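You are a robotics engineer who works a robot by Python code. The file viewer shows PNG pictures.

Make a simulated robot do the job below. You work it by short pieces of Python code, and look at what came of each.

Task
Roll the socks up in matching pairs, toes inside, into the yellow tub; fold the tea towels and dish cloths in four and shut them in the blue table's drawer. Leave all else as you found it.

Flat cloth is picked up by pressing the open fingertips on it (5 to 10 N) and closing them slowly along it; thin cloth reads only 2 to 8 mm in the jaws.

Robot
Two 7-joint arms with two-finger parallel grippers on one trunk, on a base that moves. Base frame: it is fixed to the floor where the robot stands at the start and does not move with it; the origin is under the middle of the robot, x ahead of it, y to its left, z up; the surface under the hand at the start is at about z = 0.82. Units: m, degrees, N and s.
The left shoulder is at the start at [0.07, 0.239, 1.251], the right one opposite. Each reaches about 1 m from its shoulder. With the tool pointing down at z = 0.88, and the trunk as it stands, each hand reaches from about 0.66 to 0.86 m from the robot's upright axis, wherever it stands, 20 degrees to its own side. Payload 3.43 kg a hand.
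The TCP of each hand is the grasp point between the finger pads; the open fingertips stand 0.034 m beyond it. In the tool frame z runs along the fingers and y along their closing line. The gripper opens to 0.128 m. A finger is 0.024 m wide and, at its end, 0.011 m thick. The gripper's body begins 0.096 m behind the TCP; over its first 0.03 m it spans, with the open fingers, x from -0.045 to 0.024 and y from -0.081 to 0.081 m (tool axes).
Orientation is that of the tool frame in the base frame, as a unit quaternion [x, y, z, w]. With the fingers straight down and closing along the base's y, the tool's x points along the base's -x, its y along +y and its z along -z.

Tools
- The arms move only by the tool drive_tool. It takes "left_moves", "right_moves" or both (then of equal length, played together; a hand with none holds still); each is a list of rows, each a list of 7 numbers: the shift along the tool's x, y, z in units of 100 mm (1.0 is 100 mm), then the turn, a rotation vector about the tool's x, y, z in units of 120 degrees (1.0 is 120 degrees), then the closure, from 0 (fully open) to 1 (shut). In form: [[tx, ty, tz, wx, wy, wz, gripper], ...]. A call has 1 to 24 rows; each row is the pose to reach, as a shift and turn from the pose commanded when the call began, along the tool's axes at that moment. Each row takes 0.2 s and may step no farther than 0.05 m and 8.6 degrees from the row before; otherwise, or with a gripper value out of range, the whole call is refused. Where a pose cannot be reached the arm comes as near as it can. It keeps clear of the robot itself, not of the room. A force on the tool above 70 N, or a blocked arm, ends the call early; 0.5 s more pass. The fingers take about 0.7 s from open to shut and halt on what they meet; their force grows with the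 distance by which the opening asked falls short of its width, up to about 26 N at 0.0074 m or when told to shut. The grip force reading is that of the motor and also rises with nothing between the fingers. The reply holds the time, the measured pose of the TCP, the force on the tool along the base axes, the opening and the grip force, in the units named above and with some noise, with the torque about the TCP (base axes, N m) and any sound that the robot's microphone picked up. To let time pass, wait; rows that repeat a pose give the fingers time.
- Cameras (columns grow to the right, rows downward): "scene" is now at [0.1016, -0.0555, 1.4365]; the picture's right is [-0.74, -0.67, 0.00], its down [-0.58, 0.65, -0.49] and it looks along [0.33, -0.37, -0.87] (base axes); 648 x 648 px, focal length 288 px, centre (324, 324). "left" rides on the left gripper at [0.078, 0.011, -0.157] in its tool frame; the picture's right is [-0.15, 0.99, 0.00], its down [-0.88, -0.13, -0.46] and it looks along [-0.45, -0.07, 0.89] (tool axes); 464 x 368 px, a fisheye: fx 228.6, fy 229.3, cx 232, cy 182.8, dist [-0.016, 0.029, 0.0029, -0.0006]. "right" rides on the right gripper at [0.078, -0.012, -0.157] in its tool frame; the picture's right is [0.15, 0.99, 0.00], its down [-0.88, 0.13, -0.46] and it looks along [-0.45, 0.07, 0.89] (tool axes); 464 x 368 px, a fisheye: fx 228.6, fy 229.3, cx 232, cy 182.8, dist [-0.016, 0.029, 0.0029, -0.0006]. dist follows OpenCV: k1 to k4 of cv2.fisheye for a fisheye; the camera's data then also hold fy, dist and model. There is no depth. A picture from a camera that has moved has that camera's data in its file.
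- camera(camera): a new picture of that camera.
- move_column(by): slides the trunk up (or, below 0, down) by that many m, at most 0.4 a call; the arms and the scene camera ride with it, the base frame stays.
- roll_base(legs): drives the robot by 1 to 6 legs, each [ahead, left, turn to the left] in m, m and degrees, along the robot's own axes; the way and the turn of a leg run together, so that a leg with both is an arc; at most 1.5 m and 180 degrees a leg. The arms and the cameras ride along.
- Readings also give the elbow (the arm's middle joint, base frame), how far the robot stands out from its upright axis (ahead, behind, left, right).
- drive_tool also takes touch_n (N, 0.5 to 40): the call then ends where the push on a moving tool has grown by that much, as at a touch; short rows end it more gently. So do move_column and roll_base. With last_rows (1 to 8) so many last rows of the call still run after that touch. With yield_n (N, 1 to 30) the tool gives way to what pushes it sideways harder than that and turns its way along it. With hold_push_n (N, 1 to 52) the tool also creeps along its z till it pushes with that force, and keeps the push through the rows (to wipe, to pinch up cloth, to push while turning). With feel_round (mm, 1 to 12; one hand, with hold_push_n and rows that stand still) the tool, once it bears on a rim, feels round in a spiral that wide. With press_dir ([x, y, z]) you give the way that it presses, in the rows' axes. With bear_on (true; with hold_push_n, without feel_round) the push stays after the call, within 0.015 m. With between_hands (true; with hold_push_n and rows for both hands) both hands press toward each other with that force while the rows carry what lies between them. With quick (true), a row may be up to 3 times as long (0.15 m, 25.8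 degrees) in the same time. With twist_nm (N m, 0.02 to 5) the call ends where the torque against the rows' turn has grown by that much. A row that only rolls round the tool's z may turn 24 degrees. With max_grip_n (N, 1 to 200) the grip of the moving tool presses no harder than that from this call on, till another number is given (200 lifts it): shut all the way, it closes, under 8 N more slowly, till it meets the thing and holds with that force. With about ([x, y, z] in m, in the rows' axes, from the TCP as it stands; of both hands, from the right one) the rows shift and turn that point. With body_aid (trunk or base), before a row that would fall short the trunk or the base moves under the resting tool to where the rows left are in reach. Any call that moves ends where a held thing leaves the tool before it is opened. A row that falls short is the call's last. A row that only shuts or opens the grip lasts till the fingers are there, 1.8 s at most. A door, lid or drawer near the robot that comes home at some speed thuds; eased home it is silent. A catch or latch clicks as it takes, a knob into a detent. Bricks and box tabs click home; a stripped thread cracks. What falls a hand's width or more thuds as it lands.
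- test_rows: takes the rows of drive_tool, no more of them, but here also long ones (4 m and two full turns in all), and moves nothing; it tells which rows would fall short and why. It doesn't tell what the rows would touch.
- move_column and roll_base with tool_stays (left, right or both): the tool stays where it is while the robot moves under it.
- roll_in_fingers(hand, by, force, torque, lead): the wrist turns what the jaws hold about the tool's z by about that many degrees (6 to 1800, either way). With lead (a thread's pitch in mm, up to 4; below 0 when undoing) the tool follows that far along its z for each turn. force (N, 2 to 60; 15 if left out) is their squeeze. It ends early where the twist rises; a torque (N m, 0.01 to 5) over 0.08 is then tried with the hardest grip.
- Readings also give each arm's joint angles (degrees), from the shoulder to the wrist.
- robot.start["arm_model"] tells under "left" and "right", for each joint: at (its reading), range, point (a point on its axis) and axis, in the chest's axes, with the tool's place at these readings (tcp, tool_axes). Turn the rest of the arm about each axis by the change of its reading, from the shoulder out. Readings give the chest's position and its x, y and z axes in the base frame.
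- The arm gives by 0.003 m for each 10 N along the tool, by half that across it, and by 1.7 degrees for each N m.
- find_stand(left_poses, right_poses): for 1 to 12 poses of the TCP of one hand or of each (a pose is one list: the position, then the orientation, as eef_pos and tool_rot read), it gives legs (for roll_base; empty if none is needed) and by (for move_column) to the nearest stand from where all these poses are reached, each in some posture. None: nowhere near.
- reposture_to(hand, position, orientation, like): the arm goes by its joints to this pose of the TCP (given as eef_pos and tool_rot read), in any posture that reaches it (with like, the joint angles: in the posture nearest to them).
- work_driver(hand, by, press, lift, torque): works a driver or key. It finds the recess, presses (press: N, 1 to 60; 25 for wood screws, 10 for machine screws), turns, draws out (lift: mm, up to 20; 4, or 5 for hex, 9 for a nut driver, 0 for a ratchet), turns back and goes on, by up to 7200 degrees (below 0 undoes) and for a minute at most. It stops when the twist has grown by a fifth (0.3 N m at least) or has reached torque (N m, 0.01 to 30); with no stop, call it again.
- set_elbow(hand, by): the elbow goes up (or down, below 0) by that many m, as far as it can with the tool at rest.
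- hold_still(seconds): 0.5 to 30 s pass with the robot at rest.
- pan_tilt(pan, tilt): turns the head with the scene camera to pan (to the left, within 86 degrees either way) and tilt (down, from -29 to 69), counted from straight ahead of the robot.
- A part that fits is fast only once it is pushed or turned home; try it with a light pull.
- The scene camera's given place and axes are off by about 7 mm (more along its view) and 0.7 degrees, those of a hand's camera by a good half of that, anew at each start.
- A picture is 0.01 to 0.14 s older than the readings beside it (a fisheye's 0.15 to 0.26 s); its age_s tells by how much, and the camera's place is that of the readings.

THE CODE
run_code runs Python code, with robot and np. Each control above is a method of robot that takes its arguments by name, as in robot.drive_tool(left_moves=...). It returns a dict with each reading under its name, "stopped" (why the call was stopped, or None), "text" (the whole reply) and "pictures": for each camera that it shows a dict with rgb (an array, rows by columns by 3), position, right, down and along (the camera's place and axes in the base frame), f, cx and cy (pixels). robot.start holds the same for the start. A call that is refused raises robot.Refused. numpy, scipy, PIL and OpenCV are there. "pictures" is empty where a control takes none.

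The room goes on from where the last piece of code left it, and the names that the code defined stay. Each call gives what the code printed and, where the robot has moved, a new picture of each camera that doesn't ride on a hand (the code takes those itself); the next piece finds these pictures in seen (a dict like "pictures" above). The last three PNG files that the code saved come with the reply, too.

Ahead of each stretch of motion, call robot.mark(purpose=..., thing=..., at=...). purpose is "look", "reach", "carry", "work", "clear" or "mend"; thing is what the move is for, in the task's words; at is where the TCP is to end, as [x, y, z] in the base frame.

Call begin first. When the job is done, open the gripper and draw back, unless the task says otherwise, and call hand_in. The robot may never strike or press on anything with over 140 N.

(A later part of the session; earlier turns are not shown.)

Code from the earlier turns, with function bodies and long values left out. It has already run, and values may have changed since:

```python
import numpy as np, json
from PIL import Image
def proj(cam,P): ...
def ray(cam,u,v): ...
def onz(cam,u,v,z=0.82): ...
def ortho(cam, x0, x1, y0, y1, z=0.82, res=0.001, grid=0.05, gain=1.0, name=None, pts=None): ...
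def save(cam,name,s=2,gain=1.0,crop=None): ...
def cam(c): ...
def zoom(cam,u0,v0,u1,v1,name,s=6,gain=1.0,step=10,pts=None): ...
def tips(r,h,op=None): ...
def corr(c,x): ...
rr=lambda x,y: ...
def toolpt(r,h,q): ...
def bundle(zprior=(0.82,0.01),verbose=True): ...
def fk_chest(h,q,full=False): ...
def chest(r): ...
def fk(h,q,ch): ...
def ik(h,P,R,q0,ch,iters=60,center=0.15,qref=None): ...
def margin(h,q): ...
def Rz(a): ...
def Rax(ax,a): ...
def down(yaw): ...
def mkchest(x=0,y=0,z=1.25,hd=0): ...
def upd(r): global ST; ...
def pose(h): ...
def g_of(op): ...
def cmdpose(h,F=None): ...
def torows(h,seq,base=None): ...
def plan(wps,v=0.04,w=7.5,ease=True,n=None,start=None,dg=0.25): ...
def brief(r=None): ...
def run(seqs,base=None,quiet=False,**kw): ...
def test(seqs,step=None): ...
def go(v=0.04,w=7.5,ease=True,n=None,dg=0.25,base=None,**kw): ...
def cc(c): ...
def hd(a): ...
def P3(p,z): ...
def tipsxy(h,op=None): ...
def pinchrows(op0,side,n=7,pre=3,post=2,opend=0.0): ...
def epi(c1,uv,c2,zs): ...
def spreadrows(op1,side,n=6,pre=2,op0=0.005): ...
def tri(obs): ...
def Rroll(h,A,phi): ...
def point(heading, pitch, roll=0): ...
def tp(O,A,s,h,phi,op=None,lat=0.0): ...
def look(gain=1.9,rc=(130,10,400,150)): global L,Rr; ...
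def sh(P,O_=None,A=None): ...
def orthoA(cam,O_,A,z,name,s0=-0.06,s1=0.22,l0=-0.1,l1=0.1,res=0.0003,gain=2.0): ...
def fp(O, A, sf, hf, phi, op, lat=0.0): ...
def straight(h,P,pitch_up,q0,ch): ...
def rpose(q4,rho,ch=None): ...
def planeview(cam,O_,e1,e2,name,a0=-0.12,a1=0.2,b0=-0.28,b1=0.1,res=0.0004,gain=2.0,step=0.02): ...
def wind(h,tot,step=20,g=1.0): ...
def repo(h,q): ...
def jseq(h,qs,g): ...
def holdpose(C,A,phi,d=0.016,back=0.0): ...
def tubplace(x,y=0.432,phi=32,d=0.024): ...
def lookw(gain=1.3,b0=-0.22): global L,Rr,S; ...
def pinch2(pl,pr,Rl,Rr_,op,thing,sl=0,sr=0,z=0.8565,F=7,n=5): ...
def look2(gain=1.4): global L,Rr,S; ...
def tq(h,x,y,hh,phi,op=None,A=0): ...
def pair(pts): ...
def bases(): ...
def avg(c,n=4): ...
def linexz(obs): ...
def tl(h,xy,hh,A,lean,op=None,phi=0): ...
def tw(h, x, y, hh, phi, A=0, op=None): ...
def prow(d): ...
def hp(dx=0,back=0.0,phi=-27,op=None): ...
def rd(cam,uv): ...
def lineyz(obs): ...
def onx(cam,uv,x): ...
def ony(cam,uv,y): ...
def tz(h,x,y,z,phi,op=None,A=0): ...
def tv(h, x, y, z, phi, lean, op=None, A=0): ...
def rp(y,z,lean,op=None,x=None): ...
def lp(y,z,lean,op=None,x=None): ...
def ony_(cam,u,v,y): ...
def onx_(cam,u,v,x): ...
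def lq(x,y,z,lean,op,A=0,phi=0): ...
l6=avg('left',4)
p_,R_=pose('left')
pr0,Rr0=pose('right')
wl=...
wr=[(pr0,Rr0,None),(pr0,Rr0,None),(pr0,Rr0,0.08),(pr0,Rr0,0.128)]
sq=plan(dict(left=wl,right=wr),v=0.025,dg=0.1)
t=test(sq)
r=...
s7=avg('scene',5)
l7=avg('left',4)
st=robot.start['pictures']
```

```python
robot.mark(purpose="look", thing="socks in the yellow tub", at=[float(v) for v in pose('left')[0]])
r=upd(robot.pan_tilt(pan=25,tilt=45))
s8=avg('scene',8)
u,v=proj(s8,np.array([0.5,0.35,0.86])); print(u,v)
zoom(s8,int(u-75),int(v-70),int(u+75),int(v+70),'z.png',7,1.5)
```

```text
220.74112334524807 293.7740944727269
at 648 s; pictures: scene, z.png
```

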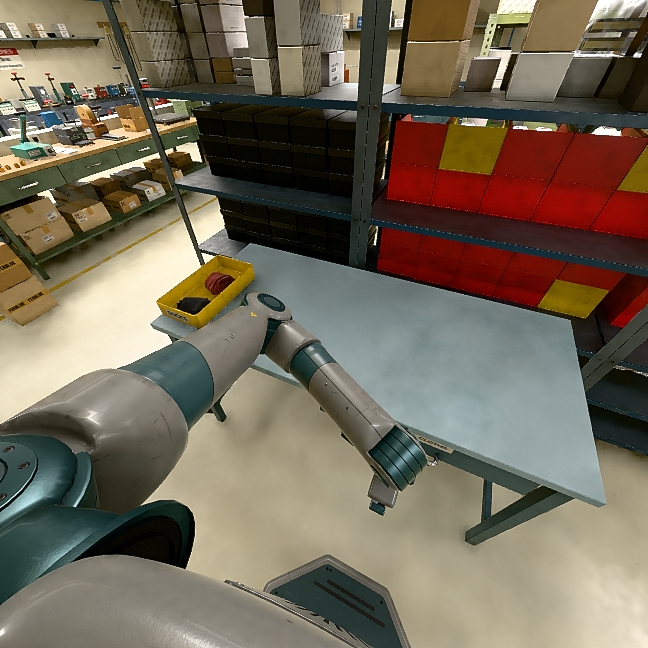

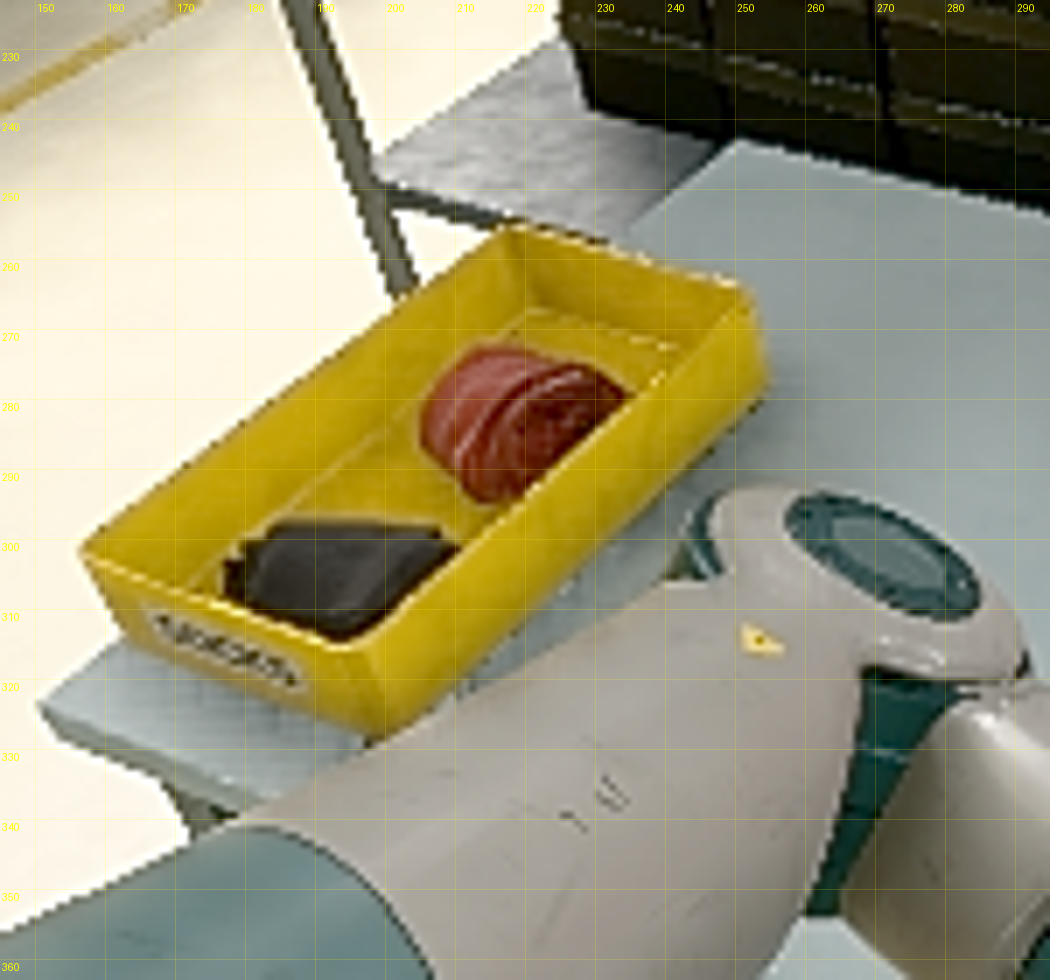

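Request:
hand_in()

```text
Handed in.
```

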